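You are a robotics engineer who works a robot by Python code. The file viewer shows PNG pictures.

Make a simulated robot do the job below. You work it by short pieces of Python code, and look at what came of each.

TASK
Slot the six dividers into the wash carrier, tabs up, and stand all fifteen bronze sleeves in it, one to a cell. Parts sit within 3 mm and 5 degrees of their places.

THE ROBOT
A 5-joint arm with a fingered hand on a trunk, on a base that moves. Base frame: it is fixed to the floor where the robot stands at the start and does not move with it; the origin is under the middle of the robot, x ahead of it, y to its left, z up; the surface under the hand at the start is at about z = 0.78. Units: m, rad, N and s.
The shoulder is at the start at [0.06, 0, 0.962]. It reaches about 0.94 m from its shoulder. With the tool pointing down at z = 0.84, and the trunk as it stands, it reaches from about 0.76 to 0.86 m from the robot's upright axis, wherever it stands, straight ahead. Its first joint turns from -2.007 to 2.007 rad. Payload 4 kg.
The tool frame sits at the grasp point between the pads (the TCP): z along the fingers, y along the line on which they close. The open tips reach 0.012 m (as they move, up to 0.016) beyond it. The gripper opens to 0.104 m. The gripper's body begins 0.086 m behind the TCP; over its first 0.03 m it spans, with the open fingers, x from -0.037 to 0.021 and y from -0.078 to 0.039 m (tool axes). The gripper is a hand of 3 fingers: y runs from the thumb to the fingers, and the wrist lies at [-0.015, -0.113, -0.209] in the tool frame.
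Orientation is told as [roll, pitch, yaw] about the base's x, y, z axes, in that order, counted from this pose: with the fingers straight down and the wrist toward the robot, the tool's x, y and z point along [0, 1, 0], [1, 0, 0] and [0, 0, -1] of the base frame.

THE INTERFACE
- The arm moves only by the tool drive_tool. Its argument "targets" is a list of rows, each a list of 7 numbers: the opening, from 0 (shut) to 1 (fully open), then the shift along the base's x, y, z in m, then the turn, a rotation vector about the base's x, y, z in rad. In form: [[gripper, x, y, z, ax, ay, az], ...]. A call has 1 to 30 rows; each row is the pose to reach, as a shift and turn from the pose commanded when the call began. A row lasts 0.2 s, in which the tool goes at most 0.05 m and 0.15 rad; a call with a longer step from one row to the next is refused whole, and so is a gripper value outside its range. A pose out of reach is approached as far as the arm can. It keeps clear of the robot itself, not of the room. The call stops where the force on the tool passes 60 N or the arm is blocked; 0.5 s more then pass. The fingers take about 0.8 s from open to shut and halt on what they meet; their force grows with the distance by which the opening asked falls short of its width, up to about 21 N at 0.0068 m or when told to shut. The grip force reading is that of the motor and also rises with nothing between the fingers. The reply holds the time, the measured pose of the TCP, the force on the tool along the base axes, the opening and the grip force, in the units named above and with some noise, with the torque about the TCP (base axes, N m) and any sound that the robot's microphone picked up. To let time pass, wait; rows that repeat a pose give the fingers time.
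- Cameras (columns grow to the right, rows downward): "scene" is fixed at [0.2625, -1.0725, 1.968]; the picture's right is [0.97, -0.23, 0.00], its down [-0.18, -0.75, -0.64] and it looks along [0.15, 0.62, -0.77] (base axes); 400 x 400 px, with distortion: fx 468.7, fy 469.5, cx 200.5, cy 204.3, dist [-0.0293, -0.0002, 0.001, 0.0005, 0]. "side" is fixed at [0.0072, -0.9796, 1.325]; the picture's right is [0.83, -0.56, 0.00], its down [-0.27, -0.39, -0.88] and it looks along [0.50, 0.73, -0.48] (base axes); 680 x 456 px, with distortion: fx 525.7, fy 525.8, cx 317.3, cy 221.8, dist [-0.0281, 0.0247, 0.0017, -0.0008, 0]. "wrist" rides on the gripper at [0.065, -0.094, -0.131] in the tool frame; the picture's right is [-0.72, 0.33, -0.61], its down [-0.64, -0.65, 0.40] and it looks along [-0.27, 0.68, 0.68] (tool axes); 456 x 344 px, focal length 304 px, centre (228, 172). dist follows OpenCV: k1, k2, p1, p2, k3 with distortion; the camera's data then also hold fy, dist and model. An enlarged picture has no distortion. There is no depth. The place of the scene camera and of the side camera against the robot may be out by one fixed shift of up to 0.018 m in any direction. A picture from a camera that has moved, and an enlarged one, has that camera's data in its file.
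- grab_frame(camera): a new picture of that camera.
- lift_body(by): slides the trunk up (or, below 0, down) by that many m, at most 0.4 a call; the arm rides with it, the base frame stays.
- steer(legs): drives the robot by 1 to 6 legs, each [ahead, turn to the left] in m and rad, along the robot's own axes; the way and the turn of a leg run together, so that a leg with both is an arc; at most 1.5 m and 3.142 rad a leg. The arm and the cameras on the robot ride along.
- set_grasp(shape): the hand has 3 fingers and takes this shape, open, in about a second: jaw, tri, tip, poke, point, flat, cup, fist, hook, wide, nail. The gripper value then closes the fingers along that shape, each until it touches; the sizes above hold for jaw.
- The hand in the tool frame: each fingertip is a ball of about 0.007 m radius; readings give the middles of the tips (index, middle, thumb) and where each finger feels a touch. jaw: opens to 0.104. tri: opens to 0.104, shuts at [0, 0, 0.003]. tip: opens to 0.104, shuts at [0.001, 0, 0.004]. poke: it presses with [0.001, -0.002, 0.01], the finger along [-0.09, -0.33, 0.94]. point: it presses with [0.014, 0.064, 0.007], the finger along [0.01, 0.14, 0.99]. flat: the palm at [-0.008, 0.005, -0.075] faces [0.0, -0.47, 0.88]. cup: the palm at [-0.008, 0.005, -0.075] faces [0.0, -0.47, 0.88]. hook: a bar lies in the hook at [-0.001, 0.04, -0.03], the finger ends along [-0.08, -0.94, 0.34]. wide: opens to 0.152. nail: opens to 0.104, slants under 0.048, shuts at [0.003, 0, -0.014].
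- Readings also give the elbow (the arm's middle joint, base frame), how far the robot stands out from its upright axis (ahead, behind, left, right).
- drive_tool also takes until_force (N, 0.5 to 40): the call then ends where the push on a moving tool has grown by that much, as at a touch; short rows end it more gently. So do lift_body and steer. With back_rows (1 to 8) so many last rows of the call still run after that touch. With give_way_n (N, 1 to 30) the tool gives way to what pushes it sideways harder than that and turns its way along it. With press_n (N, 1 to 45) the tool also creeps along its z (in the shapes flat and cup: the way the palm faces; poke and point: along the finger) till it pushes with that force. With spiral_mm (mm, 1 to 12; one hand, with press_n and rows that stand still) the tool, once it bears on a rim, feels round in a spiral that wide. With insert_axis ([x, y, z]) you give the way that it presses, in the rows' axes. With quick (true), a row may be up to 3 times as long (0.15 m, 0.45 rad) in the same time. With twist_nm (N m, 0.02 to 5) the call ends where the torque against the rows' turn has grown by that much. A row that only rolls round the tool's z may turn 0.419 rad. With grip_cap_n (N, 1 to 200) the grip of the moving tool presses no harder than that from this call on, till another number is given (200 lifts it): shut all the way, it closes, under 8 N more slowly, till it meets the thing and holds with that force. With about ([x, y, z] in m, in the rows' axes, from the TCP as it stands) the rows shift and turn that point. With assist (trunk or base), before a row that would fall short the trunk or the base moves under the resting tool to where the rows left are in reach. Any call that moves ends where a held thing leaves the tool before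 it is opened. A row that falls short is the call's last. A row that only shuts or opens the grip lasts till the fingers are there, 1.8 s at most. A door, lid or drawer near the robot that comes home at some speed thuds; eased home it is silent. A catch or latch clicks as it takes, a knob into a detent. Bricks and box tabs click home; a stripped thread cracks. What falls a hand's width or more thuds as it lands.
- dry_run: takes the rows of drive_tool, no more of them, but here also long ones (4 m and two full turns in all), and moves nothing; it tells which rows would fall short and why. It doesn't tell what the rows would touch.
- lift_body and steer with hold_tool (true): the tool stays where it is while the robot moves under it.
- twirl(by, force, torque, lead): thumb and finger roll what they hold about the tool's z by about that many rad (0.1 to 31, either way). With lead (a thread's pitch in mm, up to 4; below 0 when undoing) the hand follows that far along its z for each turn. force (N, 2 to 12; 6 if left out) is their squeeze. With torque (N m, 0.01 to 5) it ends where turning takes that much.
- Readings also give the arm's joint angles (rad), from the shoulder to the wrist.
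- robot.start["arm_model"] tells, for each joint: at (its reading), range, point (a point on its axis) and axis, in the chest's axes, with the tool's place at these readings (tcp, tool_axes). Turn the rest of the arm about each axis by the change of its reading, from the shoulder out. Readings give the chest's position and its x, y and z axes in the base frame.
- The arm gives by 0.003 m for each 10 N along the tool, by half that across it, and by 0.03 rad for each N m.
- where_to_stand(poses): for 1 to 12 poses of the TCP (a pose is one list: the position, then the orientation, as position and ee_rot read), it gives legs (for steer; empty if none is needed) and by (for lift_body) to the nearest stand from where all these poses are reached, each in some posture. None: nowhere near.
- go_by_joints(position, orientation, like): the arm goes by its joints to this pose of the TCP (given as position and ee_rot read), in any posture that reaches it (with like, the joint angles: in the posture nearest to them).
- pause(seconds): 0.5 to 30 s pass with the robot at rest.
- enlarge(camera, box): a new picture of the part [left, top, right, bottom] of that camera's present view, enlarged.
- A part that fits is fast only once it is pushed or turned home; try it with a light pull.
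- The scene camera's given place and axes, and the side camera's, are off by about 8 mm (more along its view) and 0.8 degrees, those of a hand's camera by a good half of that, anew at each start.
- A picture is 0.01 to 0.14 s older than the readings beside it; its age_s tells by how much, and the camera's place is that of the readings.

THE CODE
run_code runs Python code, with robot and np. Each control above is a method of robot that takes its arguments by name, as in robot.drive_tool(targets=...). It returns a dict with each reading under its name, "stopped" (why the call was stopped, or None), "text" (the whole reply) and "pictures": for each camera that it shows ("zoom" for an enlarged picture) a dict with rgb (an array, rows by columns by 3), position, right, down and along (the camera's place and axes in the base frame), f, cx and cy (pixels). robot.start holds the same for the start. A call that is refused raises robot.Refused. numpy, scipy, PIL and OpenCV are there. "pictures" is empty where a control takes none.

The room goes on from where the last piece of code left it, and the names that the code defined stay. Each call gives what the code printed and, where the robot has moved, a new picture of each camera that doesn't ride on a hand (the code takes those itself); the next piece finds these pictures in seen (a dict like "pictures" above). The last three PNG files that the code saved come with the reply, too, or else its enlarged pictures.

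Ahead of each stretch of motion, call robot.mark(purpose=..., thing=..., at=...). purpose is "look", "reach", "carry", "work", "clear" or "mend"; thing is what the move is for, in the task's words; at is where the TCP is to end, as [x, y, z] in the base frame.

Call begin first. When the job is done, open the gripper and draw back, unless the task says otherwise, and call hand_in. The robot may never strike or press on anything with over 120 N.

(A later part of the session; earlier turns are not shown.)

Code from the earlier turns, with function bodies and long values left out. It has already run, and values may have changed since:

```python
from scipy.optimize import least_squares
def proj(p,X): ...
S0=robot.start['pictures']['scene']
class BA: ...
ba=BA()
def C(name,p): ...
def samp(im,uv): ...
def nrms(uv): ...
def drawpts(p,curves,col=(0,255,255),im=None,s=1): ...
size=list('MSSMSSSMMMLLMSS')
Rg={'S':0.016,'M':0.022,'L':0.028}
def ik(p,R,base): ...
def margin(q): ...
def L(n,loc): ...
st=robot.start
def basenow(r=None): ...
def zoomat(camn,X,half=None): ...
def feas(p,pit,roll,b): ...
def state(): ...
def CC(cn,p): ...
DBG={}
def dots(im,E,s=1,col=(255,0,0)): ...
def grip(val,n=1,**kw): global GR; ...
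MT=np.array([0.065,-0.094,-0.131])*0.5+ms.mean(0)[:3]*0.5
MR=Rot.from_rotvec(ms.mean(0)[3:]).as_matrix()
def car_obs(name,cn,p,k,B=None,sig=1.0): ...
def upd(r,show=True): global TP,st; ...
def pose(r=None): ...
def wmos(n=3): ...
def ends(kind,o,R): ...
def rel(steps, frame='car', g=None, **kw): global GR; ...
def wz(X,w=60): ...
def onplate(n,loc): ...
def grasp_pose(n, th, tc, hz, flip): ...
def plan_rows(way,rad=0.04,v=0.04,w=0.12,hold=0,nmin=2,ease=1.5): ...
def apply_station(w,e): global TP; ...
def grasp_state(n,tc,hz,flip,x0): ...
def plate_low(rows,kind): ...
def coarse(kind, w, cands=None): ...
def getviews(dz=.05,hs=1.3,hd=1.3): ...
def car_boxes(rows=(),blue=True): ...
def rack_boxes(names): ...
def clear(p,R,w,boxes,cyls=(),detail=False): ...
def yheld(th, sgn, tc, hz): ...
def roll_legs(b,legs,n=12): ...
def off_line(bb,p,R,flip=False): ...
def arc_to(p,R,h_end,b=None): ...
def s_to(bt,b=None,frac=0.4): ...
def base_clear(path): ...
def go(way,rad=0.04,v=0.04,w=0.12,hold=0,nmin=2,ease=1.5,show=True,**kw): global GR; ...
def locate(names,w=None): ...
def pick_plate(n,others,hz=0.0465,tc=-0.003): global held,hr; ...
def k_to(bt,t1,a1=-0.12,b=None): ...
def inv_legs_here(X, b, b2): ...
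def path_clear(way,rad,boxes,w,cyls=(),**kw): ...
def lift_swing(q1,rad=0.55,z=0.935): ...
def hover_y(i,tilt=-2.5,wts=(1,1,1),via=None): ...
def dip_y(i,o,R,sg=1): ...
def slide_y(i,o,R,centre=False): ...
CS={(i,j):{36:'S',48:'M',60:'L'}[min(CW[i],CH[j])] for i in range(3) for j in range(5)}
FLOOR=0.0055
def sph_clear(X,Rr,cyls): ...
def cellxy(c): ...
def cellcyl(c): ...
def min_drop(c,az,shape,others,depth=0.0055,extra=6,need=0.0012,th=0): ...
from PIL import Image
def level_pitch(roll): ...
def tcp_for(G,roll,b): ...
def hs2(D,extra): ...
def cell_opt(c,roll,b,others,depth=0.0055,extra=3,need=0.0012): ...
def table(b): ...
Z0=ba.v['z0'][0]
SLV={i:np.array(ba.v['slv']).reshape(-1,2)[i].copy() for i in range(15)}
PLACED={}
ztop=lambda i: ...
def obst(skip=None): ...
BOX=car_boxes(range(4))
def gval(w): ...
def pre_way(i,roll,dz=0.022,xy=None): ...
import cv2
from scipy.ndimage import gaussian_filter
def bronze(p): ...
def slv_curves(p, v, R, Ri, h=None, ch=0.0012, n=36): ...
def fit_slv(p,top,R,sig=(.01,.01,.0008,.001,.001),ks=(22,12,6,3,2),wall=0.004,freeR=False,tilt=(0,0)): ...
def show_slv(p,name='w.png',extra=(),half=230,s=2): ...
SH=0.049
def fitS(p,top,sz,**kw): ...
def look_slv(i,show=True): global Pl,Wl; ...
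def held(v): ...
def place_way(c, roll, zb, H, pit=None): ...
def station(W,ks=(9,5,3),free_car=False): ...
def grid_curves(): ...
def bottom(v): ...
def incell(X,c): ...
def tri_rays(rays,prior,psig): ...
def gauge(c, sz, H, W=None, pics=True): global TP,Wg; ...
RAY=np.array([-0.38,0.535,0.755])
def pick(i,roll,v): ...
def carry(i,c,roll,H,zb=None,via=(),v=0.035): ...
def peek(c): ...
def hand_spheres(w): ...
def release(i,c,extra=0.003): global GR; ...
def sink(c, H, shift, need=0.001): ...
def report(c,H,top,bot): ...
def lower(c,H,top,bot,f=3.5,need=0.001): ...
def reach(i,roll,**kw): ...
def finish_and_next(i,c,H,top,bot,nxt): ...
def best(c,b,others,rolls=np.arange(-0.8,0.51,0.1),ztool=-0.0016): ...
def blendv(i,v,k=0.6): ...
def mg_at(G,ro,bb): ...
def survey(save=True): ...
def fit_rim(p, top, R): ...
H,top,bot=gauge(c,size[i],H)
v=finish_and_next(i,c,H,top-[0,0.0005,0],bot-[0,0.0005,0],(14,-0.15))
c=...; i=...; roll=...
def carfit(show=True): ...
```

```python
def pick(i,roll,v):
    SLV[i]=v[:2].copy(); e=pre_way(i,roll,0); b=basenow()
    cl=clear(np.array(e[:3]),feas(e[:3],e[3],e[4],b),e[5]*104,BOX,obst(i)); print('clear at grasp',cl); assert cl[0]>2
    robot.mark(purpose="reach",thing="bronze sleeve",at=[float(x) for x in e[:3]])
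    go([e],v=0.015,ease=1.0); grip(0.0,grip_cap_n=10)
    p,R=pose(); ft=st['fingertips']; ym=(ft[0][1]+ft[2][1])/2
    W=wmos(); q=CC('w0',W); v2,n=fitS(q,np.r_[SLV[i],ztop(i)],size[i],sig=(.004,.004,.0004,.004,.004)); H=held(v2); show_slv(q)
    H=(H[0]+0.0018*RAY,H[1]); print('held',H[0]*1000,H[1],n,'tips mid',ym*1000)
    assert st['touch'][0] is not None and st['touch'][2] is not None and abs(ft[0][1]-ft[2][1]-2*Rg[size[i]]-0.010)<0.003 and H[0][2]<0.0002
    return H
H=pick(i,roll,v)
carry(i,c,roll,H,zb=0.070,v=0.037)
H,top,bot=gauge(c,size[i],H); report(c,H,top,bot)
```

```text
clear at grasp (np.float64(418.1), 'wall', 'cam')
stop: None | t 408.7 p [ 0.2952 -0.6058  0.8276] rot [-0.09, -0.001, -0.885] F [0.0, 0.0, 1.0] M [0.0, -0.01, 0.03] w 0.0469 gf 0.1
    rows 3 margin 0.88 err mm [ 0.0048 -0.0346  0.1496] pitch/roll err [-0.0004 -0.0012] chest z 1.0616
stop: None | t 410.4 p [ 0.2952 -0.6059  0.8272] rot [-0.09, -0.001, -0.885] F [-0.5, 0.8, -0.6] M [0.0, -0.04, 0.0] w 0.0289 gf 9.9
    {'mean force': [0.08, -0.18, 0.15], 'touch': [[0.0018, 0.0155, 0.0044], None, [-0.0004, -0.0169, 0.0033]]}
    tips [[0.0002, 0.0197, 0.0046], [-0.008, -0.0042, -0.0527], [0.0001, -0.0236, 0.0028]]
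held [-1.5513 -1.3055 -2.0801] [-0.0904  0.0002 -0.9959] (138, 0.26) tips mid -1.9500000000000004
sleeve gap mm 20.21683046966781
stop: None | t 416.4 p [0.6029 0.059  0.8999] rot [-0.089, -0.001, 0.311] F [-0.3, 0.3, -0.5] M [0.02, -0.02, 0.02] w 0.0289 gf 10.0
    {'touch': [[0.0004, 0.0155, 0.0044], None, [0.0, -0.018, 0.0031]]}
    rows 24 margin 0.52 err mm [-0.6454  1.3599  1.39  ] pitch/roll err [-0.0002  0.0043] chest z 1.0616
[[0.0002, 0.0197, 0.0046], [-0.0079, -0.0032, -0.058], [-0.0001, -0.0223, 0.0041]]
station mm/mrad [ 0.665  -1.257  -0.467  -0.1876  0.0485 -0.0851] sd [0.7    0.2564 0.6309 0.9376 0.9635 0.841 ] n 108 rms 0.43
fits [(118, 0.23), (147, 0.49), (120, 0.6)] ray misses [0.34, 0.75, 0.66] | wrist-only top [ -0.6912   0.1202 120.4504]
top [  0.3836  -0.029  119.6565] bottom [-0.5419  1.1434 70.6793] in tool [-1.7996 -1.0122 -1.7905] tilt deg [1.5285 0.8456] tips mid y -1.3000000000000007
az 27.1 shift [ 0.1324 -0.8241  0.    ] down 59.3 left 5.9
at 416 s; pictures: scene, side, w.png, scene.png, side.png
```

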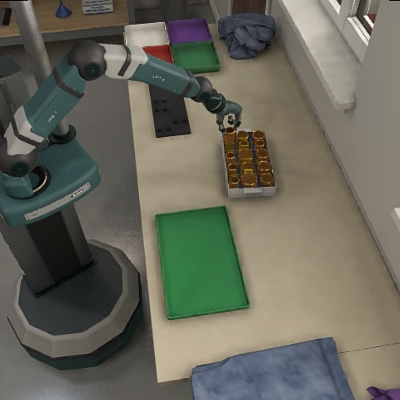

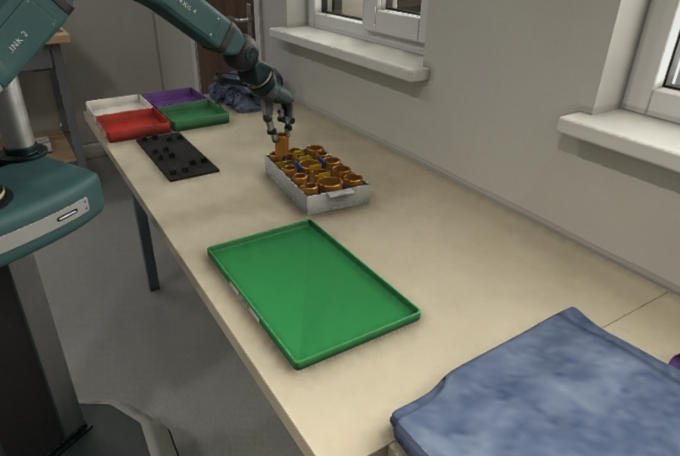

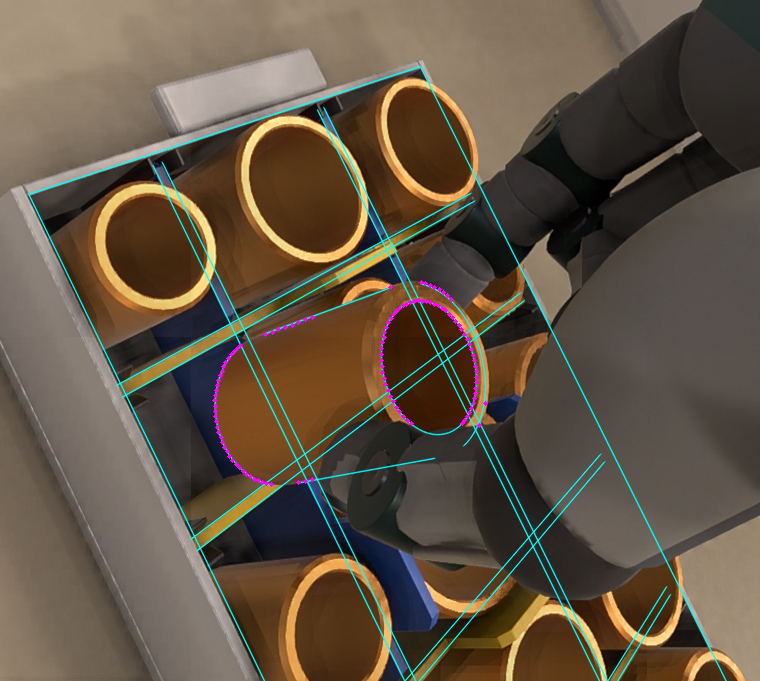

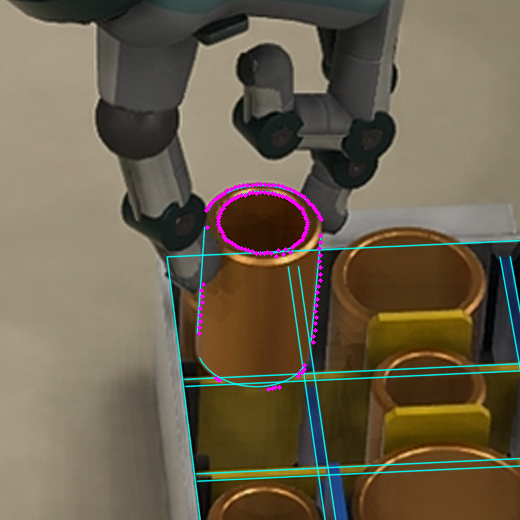

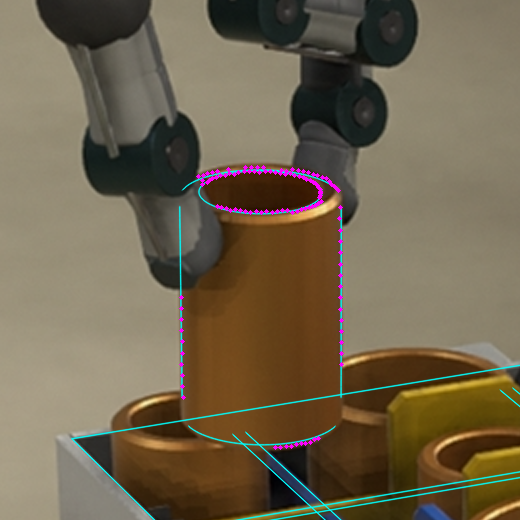

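```python
finish_and_next(i,c,H,top,bot,None)
print(len(PLACED))
b=basenow(); s=state()
tops=np.array([np.r_[cellxy(cc),Z0+0.0545] for cc in sorted(CS)])
poly=np.array([[20,20],[900,20],[920,330],[680,560],[690,640],[760,700],[740,800],[520,860],[520,1010],[20,1010]],np.float32)
def view(p,ro):
    pit=level_pitch(ro); R=feas(p,pit,ro,b); w=dict(Wg); w['position']=p+R@MT; w['right'],w['down'],w['along']=(R@MR).T; w['tool']=(p,R)
    U=proj(w,tops); q,_,ok=ik(p,R,b)
    return min(cv2.pointPolygonTest(poly,(float(u[0]),float(u[1])),True) for u in U),margin(q) if ok else -1
out=[]
for dx in np.arange(-0.16,0.01,0.02):
    for dy in np.arange(-0.16,0.05,0.02):
        for dz in(0.10,0.13,0.16):
            m,mg=view(s[:3]+[dx,dy,dz],s[4]); out.append((m,mg,dx,dy,dz))
out=np.array(out); out=out[out[:,1]>0.1]; print(out[np.argsort(-out[:,0])[:12]])
```

```text
shift [ 0.1324 -0.8241  0.    ] down 59.3 left 5.9
stop: None | t 419.1 p [0.6028 0.0583 0.8396] rot [-0.089, 0.001, 0.311] F [-0.5, 0.3, -1.6] M [0.0, -0.03, -0.04] w 0.0289 gf 9.9
    {'touch': [[0.0001, 0.0162, 0.0032], None, [0.0001, -0.0167, 0.0025]]}
went down 59.9 [[0.0002, 0.0197, 0.0046], [-0.0079, -0.0032, -0.058], [-0.0001, -0.0223, 0.0041]]
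down ok True
stop: None | t 420.4 p [0.603  0.0585 0.8398] rot [-0.089, 0.001, 0.311] F [-0.3, 0.6, 0.5] M [0.0, 0.03, 0.03] w 0.0346 gf 0.0
   tips [[0.0003, 0.0239, 0.0039], [-0.0084, -0.004, -0.0505], [0.0, -0.0253, 0.0032]]
15
[[62.372   0.5314 -0.12   -0.16    0.16  ]
 [53.051   0.6342 -0.08   -0.14    0.16  ]
 [48.8641  0.4793 -0.14   -0.16    0.16  ]
 [48.7649  0.4256 -0.16   -0.14    0.16  ]
 [48.1012  0.6874 -0.06   -0.12    0.16  ]
 [42.5934  0.4781 -0.14   -0.14    0.16  ]
 [36.1492  0.4209 -0.16   -0.14    0.13  ]
 [36.119   0.5302 -0.12   -0.14    0.16  ]
 [35.9918  0.4269 -0.16   -0.16    0.16  ]
 [34.5039  0.5832 -0.1    -0.16    0.16  ]
 [33.7692  0.5821 -0.1    -0.14    0.16  ]
 [32.5764  0.7796 -0.04   -0.12    0.13  ]]
at 420 s; pictures: scene, side, side.png, w.png
```

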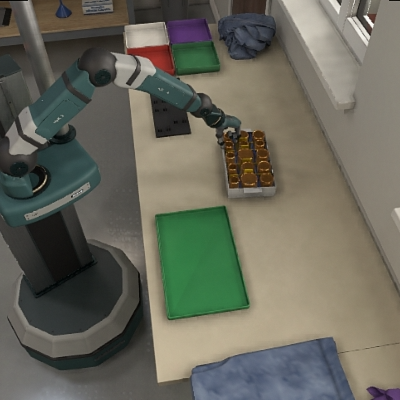

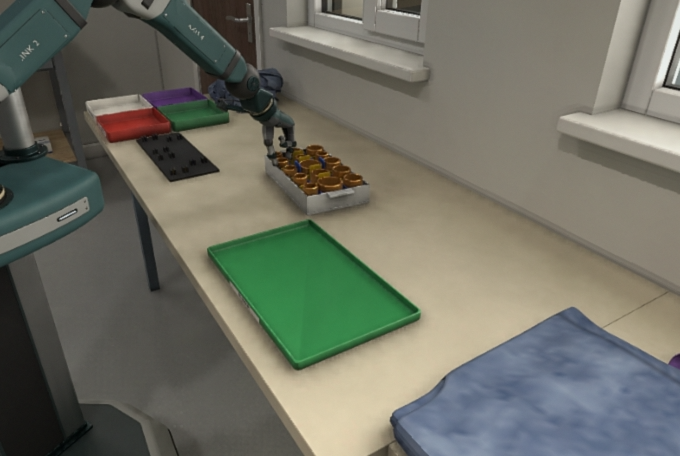

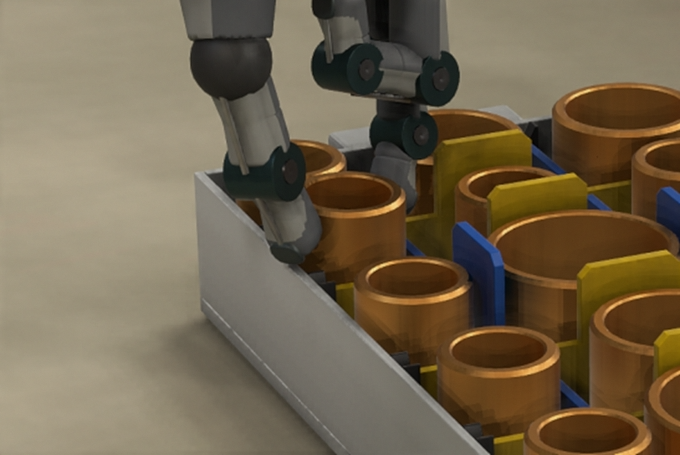

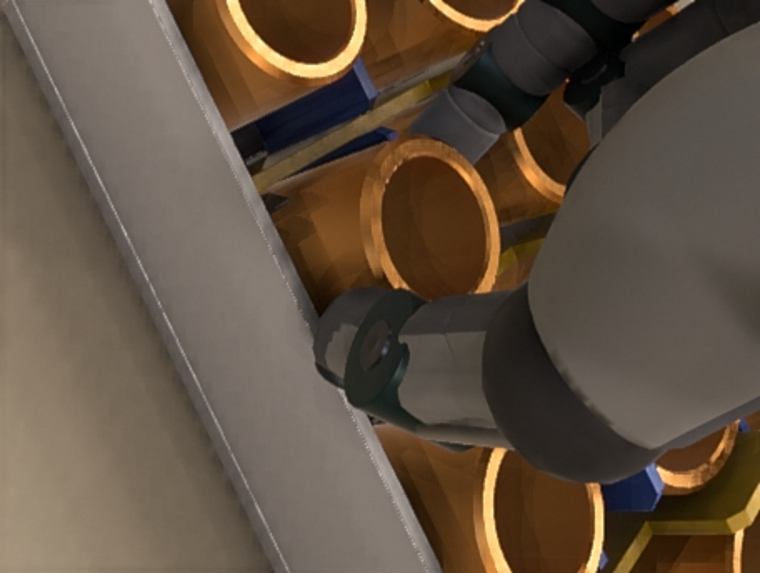

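```python
s=state(); e=[s[0]-0.14,s[1]-0.14,s[2]+0.16,s[3],s[4],1.0]
way=[[s[0],s[1],s[2]+0.004,*s[3:]],[s[0],s[1],s[2]+0.075,*s[3:]],e]
robot.mark(purpose="clear",thing="wash carrier",at=[float(x) for x in e[:3]])
go(way,rad=0.035,v=0.04,ease=2.0); print(st['fingertips'])
WF=wmos(); Image.fromarray(WF['rgb']).save('w.png')
cn_=carfit()
```

```text
stop: None | t 423.0 p [ 0.4635 -0.0814  1.0001] rot [-0.091, -0.006, 0.094] F [0.1, 1.1, -0.4] M [0.0, 0.02, -0.02] w 0.0936 gf 0.0
    rows 10 margin 0.48 err mm [0.5543 0.0728 0.2354] pitch/roll err [-0.0074 -0.0009] chest z 1.0616
[[-0.0003, 0.0537, 0.0035], [-0.0089, -0.004, -0.0466], [-0.0003, -0.059, 0.0006]]
carrier change mm/mrad [0.4782 0.6649 1.2791] sd [0.145  0.313  1.0932] [('cscene', 57, 0.43), ('cside', 48, 0.57)]
at 426 s; pictures: scene, side, w.png, scene.png, side.png
```

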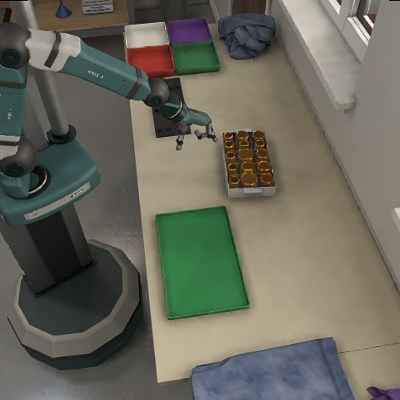

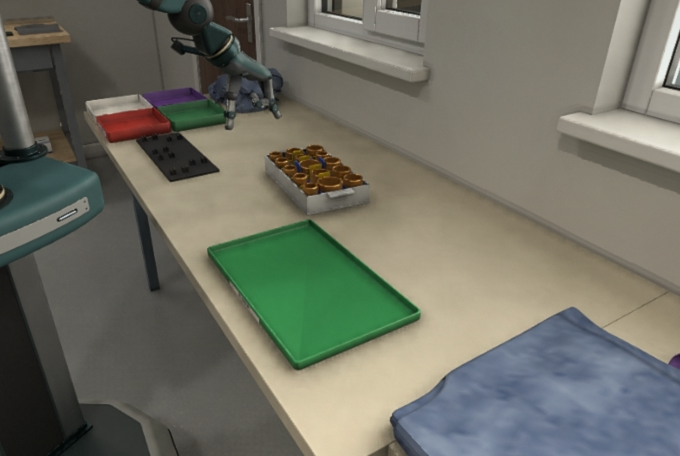

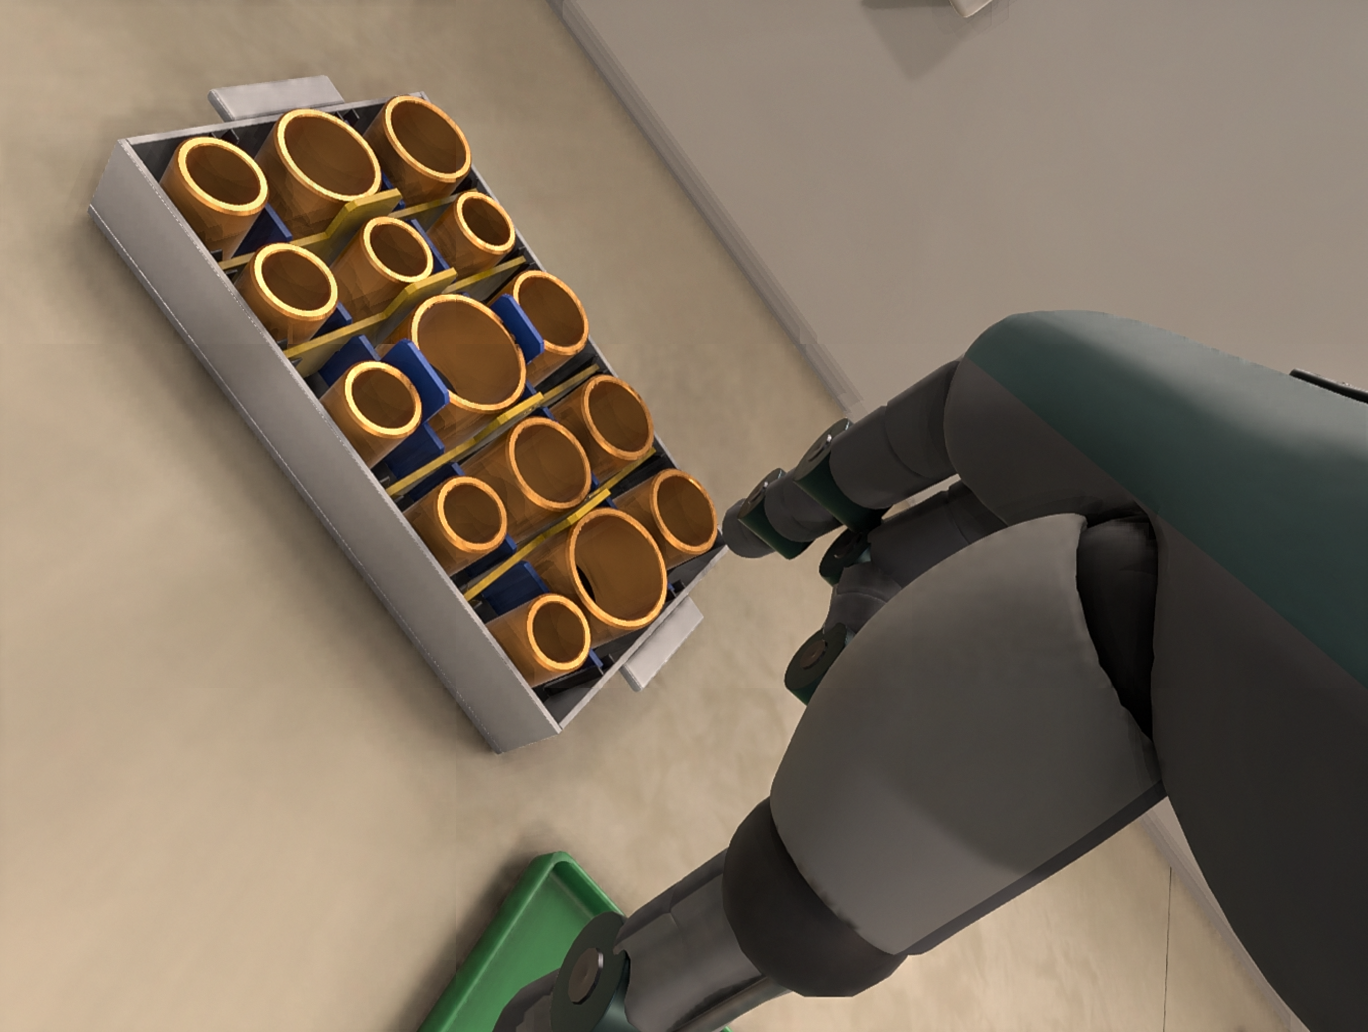

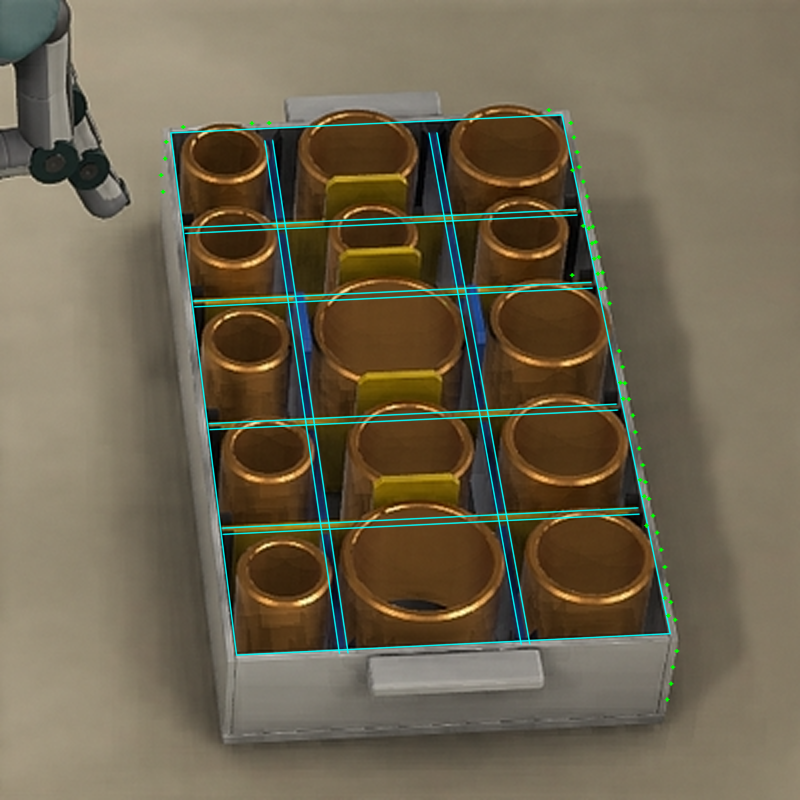

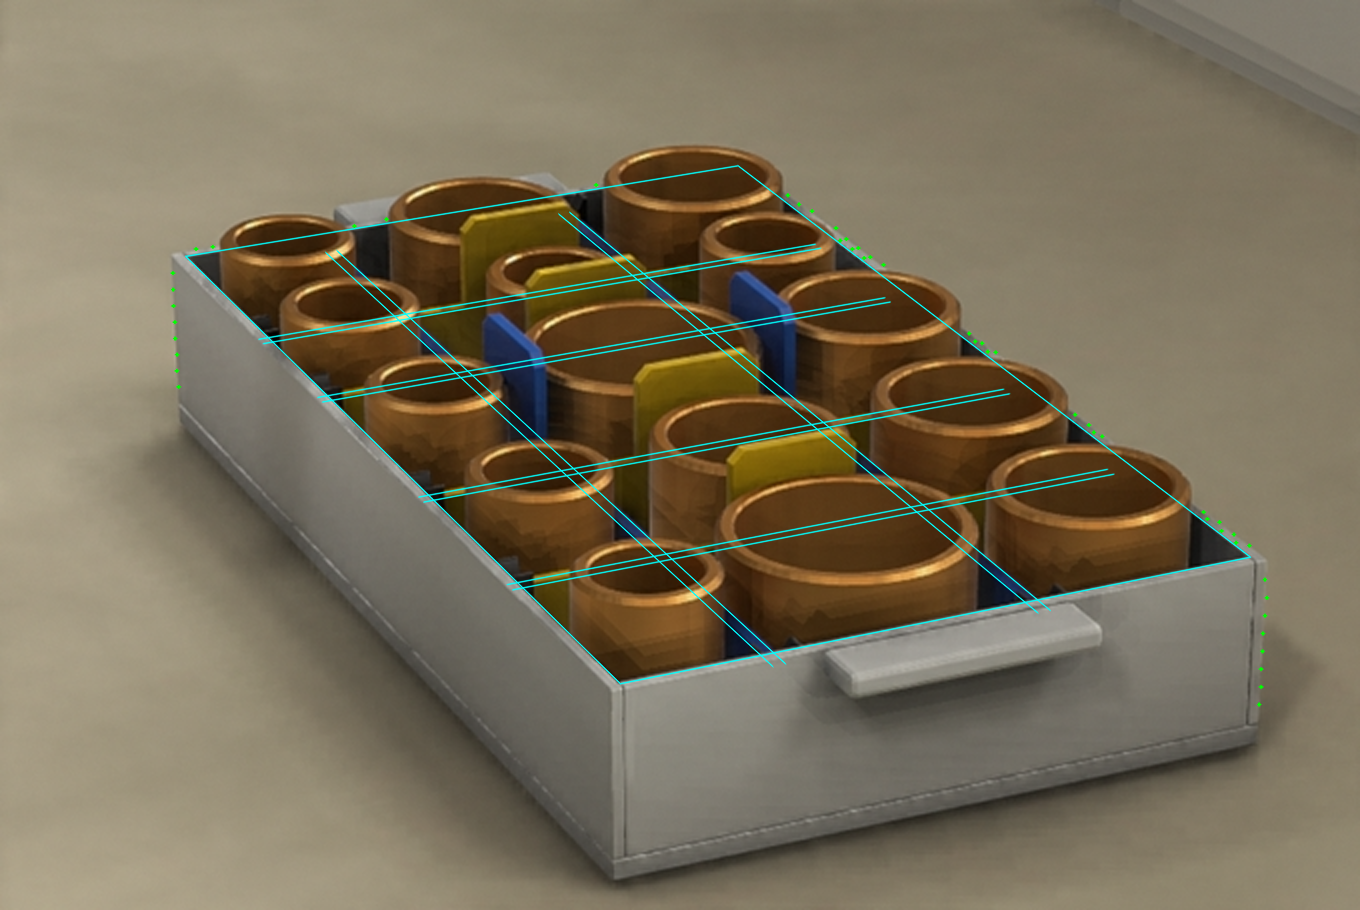

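```python
WF=wmos(); qF,BF=station(WF,ks=(12,8,5,3))
X=L('car',[0,0,.04]); zs={'wrist':qF,'scene':C('scene',zoomat('scene',X,1.25)),'side':C('side',zoomat('side',X,1.1))}
ims={cn:drawpts(z,[],s=2) for cn,z in zs.items()}
def fit_bore(p,x0,R,ks):
    # dark bore against the bright rim; returns the top centre
    lum=(bronze(p)[2]*60)[:,:,None]; rb=bronze(p)[0]; t=np.linspace(0,2*np.pi,72,endpoint=False); v=np.array([0,0,0.])
    ring=lambda v:np.c_[x0[0]+v[0]+(R-.0036+v[2])*np.cos(t),x0[1]+v[1]+(R-.0036+v[2])*np.sin(t),np.full(len(t),x0[2])]
    for k in ks:
        U=proj(p,ring(v)); N=nrms(U); N*=np.sign(((U-U.mean(0))*N).sum(1))[:,None]; s=np.arange(-k-.5,k+.51,.25)
        pr=samp(lum,U[:,None,:]+s[None,:,None]*N[:,None,:])[:,:,0]; g=(pr[:,4:]-pr[:,:-4])*np.exp(-.5*(s[2:-2]/k)**2); E=U+s[2:-2][g.argmax(1)][:,None]*N; wt=np.clip(g.max(1)/5,0,1)
        v=least_squares(lambda w:np.r_[((proj(p,ring(w))-E)*N).sum(1)*wt,w[2]*5000],v,loss='cauchy',f_scale=.5,x_scale=.001).x
    return x0+[v[0],v[1],0],ring(v)
FIN={}
for cc in sorted(CS):
    top=np.r_[cellxy(cc),Z0+FLOOR+SH]; rays=[]
    for cn,z in zs.items():
        x0,_=fit_rim(z,top,Rg[CS[cc]]); x1,rg=fit_bore(z,x0,Rg[CS[cc]],(3,2,1.5)); drawpts(z,[rg],im=ims[cn],s=2)
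        rays.append((np.array(z['position']),x1,.0003 if cn=='wrist' else .0005))
    Xt,rs=tri_rays(rays,top,[.01,.01,.01]); FIN[cc]=incell(Xt,cc); print(cc,CS[cc],np.round(FIN[cc],1),'|xy| %.1f'%np.hypot(*FIN[cc][:2]),rs,'wrist only',np.round(incell(rays[0][1],cc)[:2],1))
tabs=[np.array([L('car',[x,y,.0635]) for y in(-.001,.025)]) for x in ba.v['gx']]+[np.array([L('car',[x,y,.0635]) for x in(-.019,.007)]) for y in ba.v['gy']]
for cn in ims:
    drawpts(zs[cn],tabs,col=(255,0,255),im=ims[cn],s=2); Image.fromarray(ims[cn][100:1560,120:1520] if cn=='wrist' else ims[cn]).save(cn+'.png')
```

```text
station mm/mrad [ 1.4304 -0.7661 -0.5193 -0.2393 -0.1868  0.0552] sd [0.416  0.4163 0.3453 0.9219 0.9121 0.8897] n 115 rms 0.38
(0, 0) S [ 1.4 -0.5 55.3] |xy| 1.5 [0.11, 0.34, 0.11] wrist only [ 2.2 -0.6]
(0, 1) S [ 1.4  0.7 55.4] |xy| 1.6 [0.04, 0.15, 0.06] wrist only [2.1 0.7]
(0, 2) S [-0.8 -1.4 55.3] |xy| 1.6 [0.02, 0.09, 0.09] wrist only [-0.1 -1.2]
(0, 3) S [-1.1  0.7 55.5] |xy| 1.3 [0.01, 0.02, 0.06] wrist only [-0.3  1.1]
(0, 4) S [ 0.5  1.2 55.4] |xy| 1.3 [0.1, 0.1, 0.18] wrist only [1.4 1.7]
(1, 0) L [-1.2  1.9 55.3] |xy| 2.3 [0.1, 0.38, 0.12] wrist only [-0.4  1.8]
(1, 1) M [ 1.  -0.7 55.1] |xy| 1.2 [0.02, 0.13, 0.11] wrist only [ 1.6 -0.7]
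(1, 2) L [ 0.1 -0.1 55.1] |xy| 0.1 [0.03, 0.17, 0.16] wrist only [0.7 0.1]
(1, 3) S [-0.1 -0.6 55.4] |xy| 0.6 [0.08, 0.06, 0.25] wrist only [ 0.9 -0.2]
(1, 4) M [-0.4 -0.1 55.3] |xy| 0.5 [0.08, 0.1, 0.14] wrist only [0.4 0.3]
(2, 0) M [-0.  -0.1 55. ] |xy| 0.1 [0.08, 0.43, 0.26] wrist only [ 0.6 -0.1]
(2, 1) M [-1.  -1.2 55.1] |xy| 1.6 [0.05, 0.16, 0.23] wrist only [-0.4 -1.2]
(2, 2) M [ 1.6  0.2 55.1] |xy| 1.6 [0.04, 0.17, 0.16] wrist only [2.3 0.3]
(2, 3) S [-0.8 -1.1 55.2] |xy| 1.3 [0.04, 0.13, 0.02] wrist only [ 0.1 -0.8]
(2, 4) M [-0.3 -1.6 55.2] |xy| 1.6 [0.2, 0.68, 0.19] wrist only [ 0.6 -1. ]
at 431 s; pictures: wrist.png, scene.png, side.png
```

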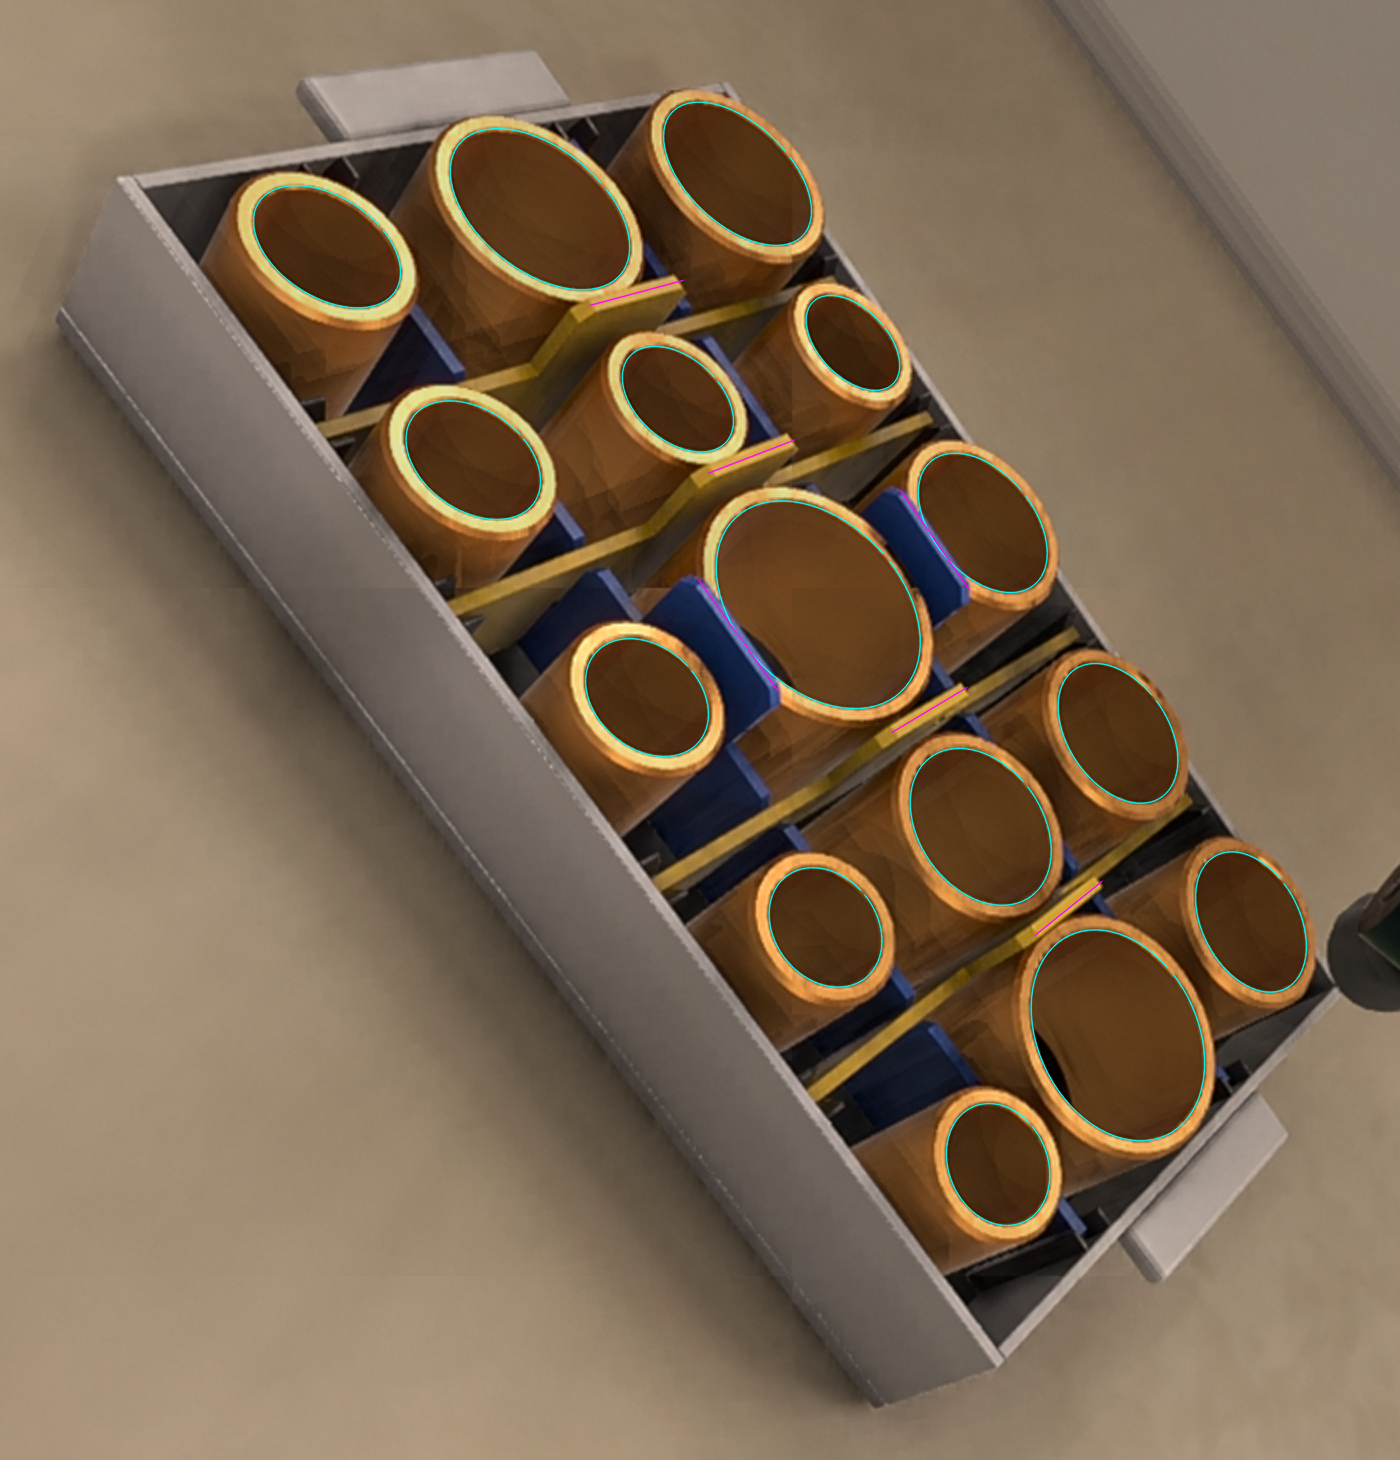

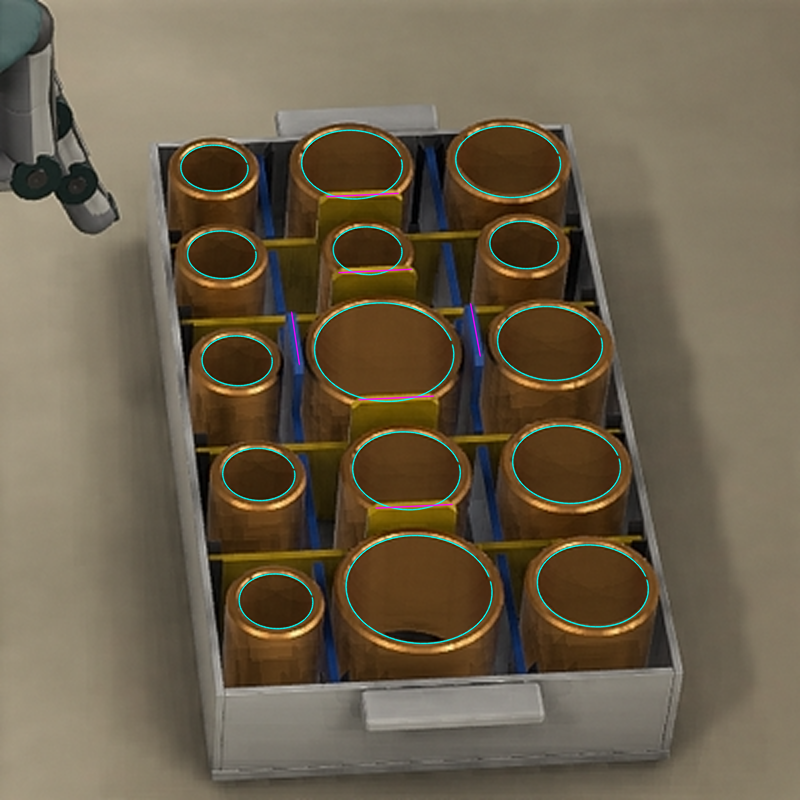

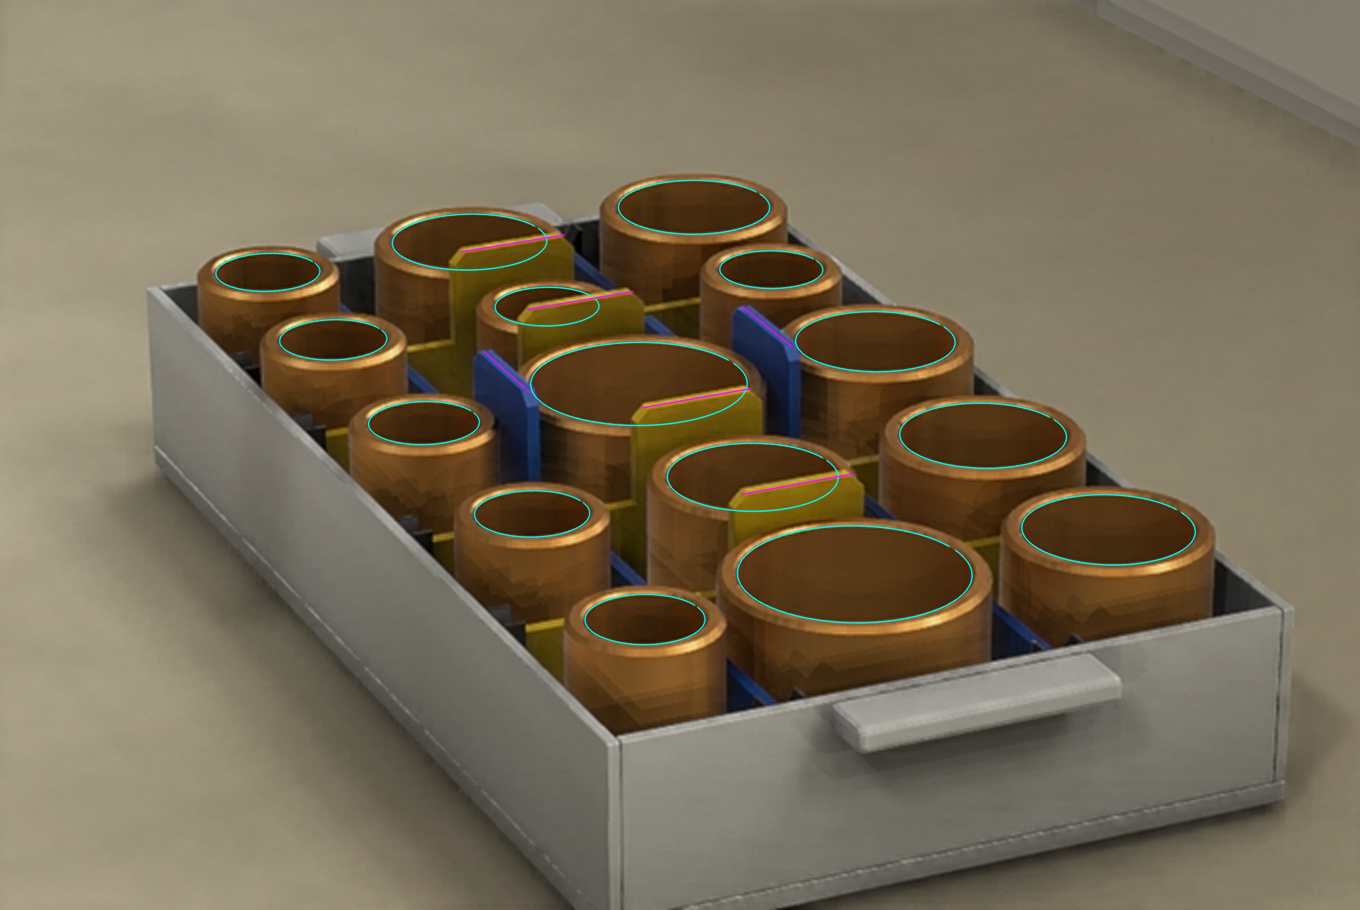

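```python
X=L('car',[0,0,.04]); a=zoomat('side',X,1.1)['rgb'].astype(float); a2=zoomat('scene',X,1.25)['rgb'].astype(float)
r=upd(robot.pause(seconds=1.0)); print(r['text'])
b_=zoomat('side',X,1.1)['rgb'].astype(float); b2_=zoomat('scene',X,1.25)['rgb'].astype(float)
for u,w in((a,b_),(a2,b2_)):
    d=np.abs(gaussian_filter(u.mean(2)/u.mean()-w.mean(2)/w.mean(),1.0))*u.mean(); print('picture change max %.1f, 99.9%% %.1f'%(d.max(),np.percentile(d,99.9)))
s0=S0['rgb'] if 'rgb' in S0 else None
now=robot.grab_frame(camera='scene')['pictures']['scene']['rgb']
Image.fromarray(np.hstack([robot.start['pictures']['scene']['rgb'],now]).astype(np.uint8)).resize((1600,800),Image.LANCZOS).save('cmp.png')
```

```text
stop: None | t 434.3 p [ 0.4635 -0.0815  1.    ] rot [-0.091, -0.006, 0.096] F [-0.2, 0.2, -1.1] M [0.0, 0.0, 0.01] w 0.0936 gf 0.1
    {'mean force': [0.07, -0.03, -0.03]}
time: 434.3
position: [0.4648, -0.082, 1.0002]
ee_rot: [-0.091, -0.006, 0.096]
wrist_force: [-0.2, 0.2, -1.1]
mean force: [0.07, -0.03, -0.03]
moment: [0.0, 0.0, 0.01]
grip_width: 0.0936
grip_force: 0.1
shape: tip
fingertips: [[-0.0006, 0.0555, 0.003], [-0.0089, -0.004, -0.0466], [-0.0003, -0.059, 0.0006]]
joint angles: [-1.124, 0.161, 0.0, 2.047, 0.0, 0.278, -0.148]
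elbow: [0.0433, -0.0787, 1.3928]
trunk travel left (down, up): [-0.575, 0.415]
robot x, y, heading: [-0.0763, -0.0275, -1.148]
stands out: [0.304, 0.286, 0.531, 0.326]
chest position: [-0.0747, -0.0249, 1.0616]
chest axes: [[0.4112, -0.9115, 0.0], [0.9115, 0.4112, -0.0002], [0.0002, 0.0001, 1.0]]
picture change max 2.1, 99.9% 1.1
picture change max 37.8, 99.9% 16.4
at 435 s; pictures: scene, side, cmp.png
```

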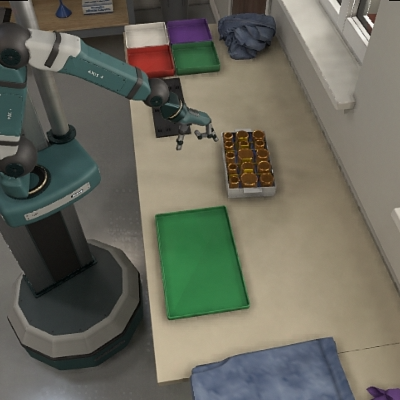

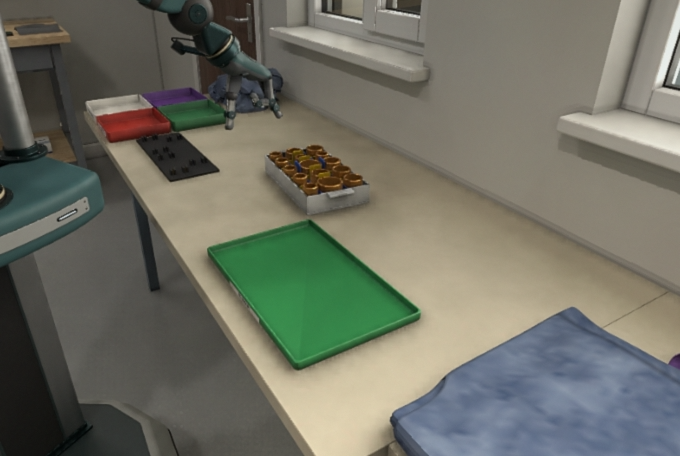

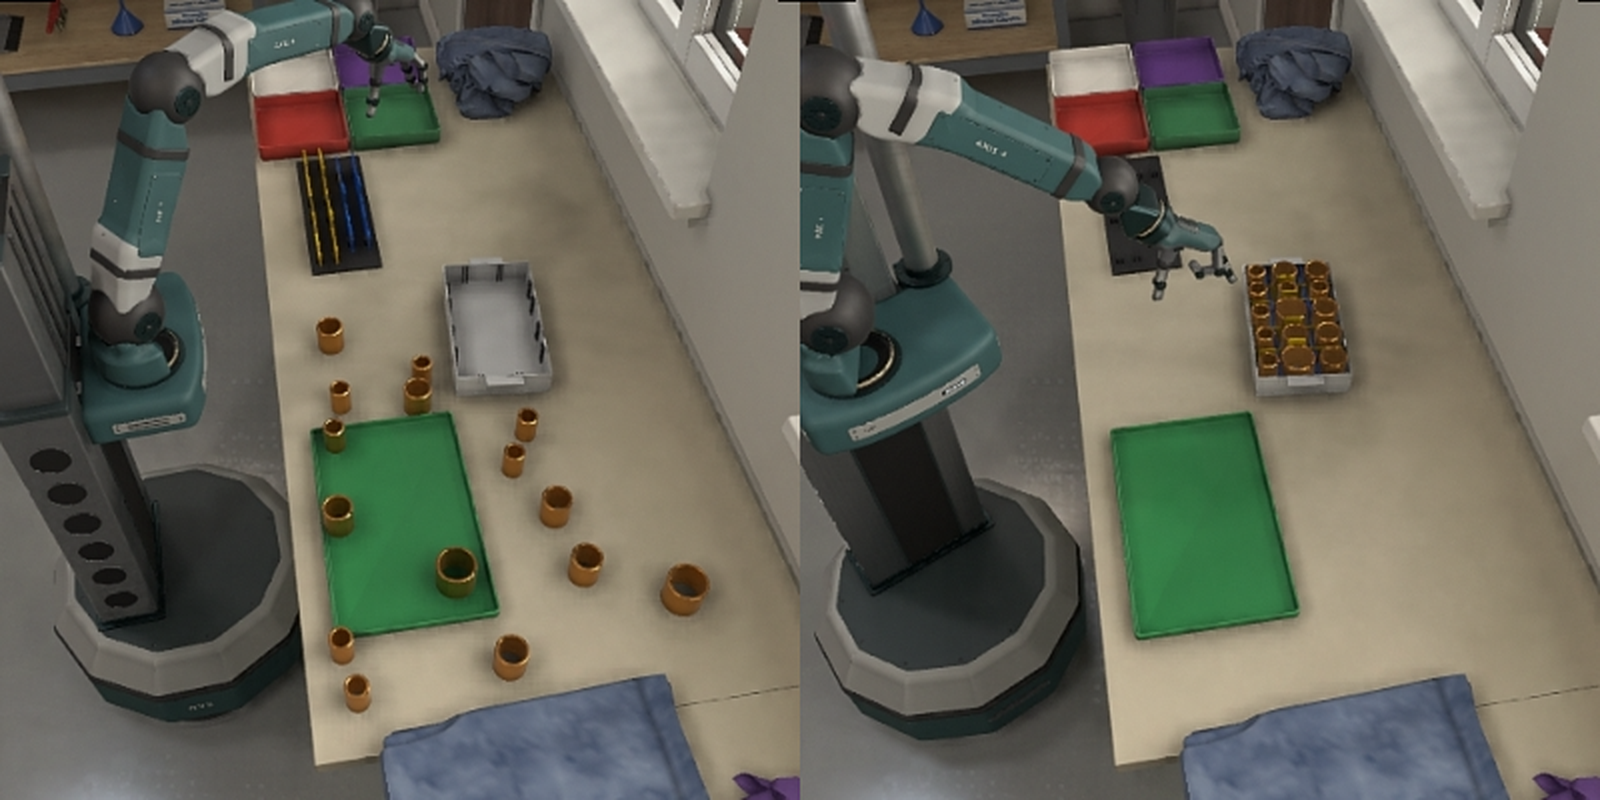

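```python
d=np.abs(gaussian_filter(a2.mean(2)/a2.mean()-b2_.mean(2)/b2_.mean(),1.0))*a2.mean(); ys,xs=np.where(d>6)
print(d.shape,'changed pixels: columns',xs.min(),xs.max(),'rows',ys.min(),ys.max(),'| max over the carrier %.1f'%d[45:395,70:350].max())
```

```text
(400, 400) changed pixels: columns 27 61 rows 35 117 | max over the carrier 2.4
at 435 s; pictures: none, as the robot has not moved
```

Request:
hand_in()

```text
Handed in.
```

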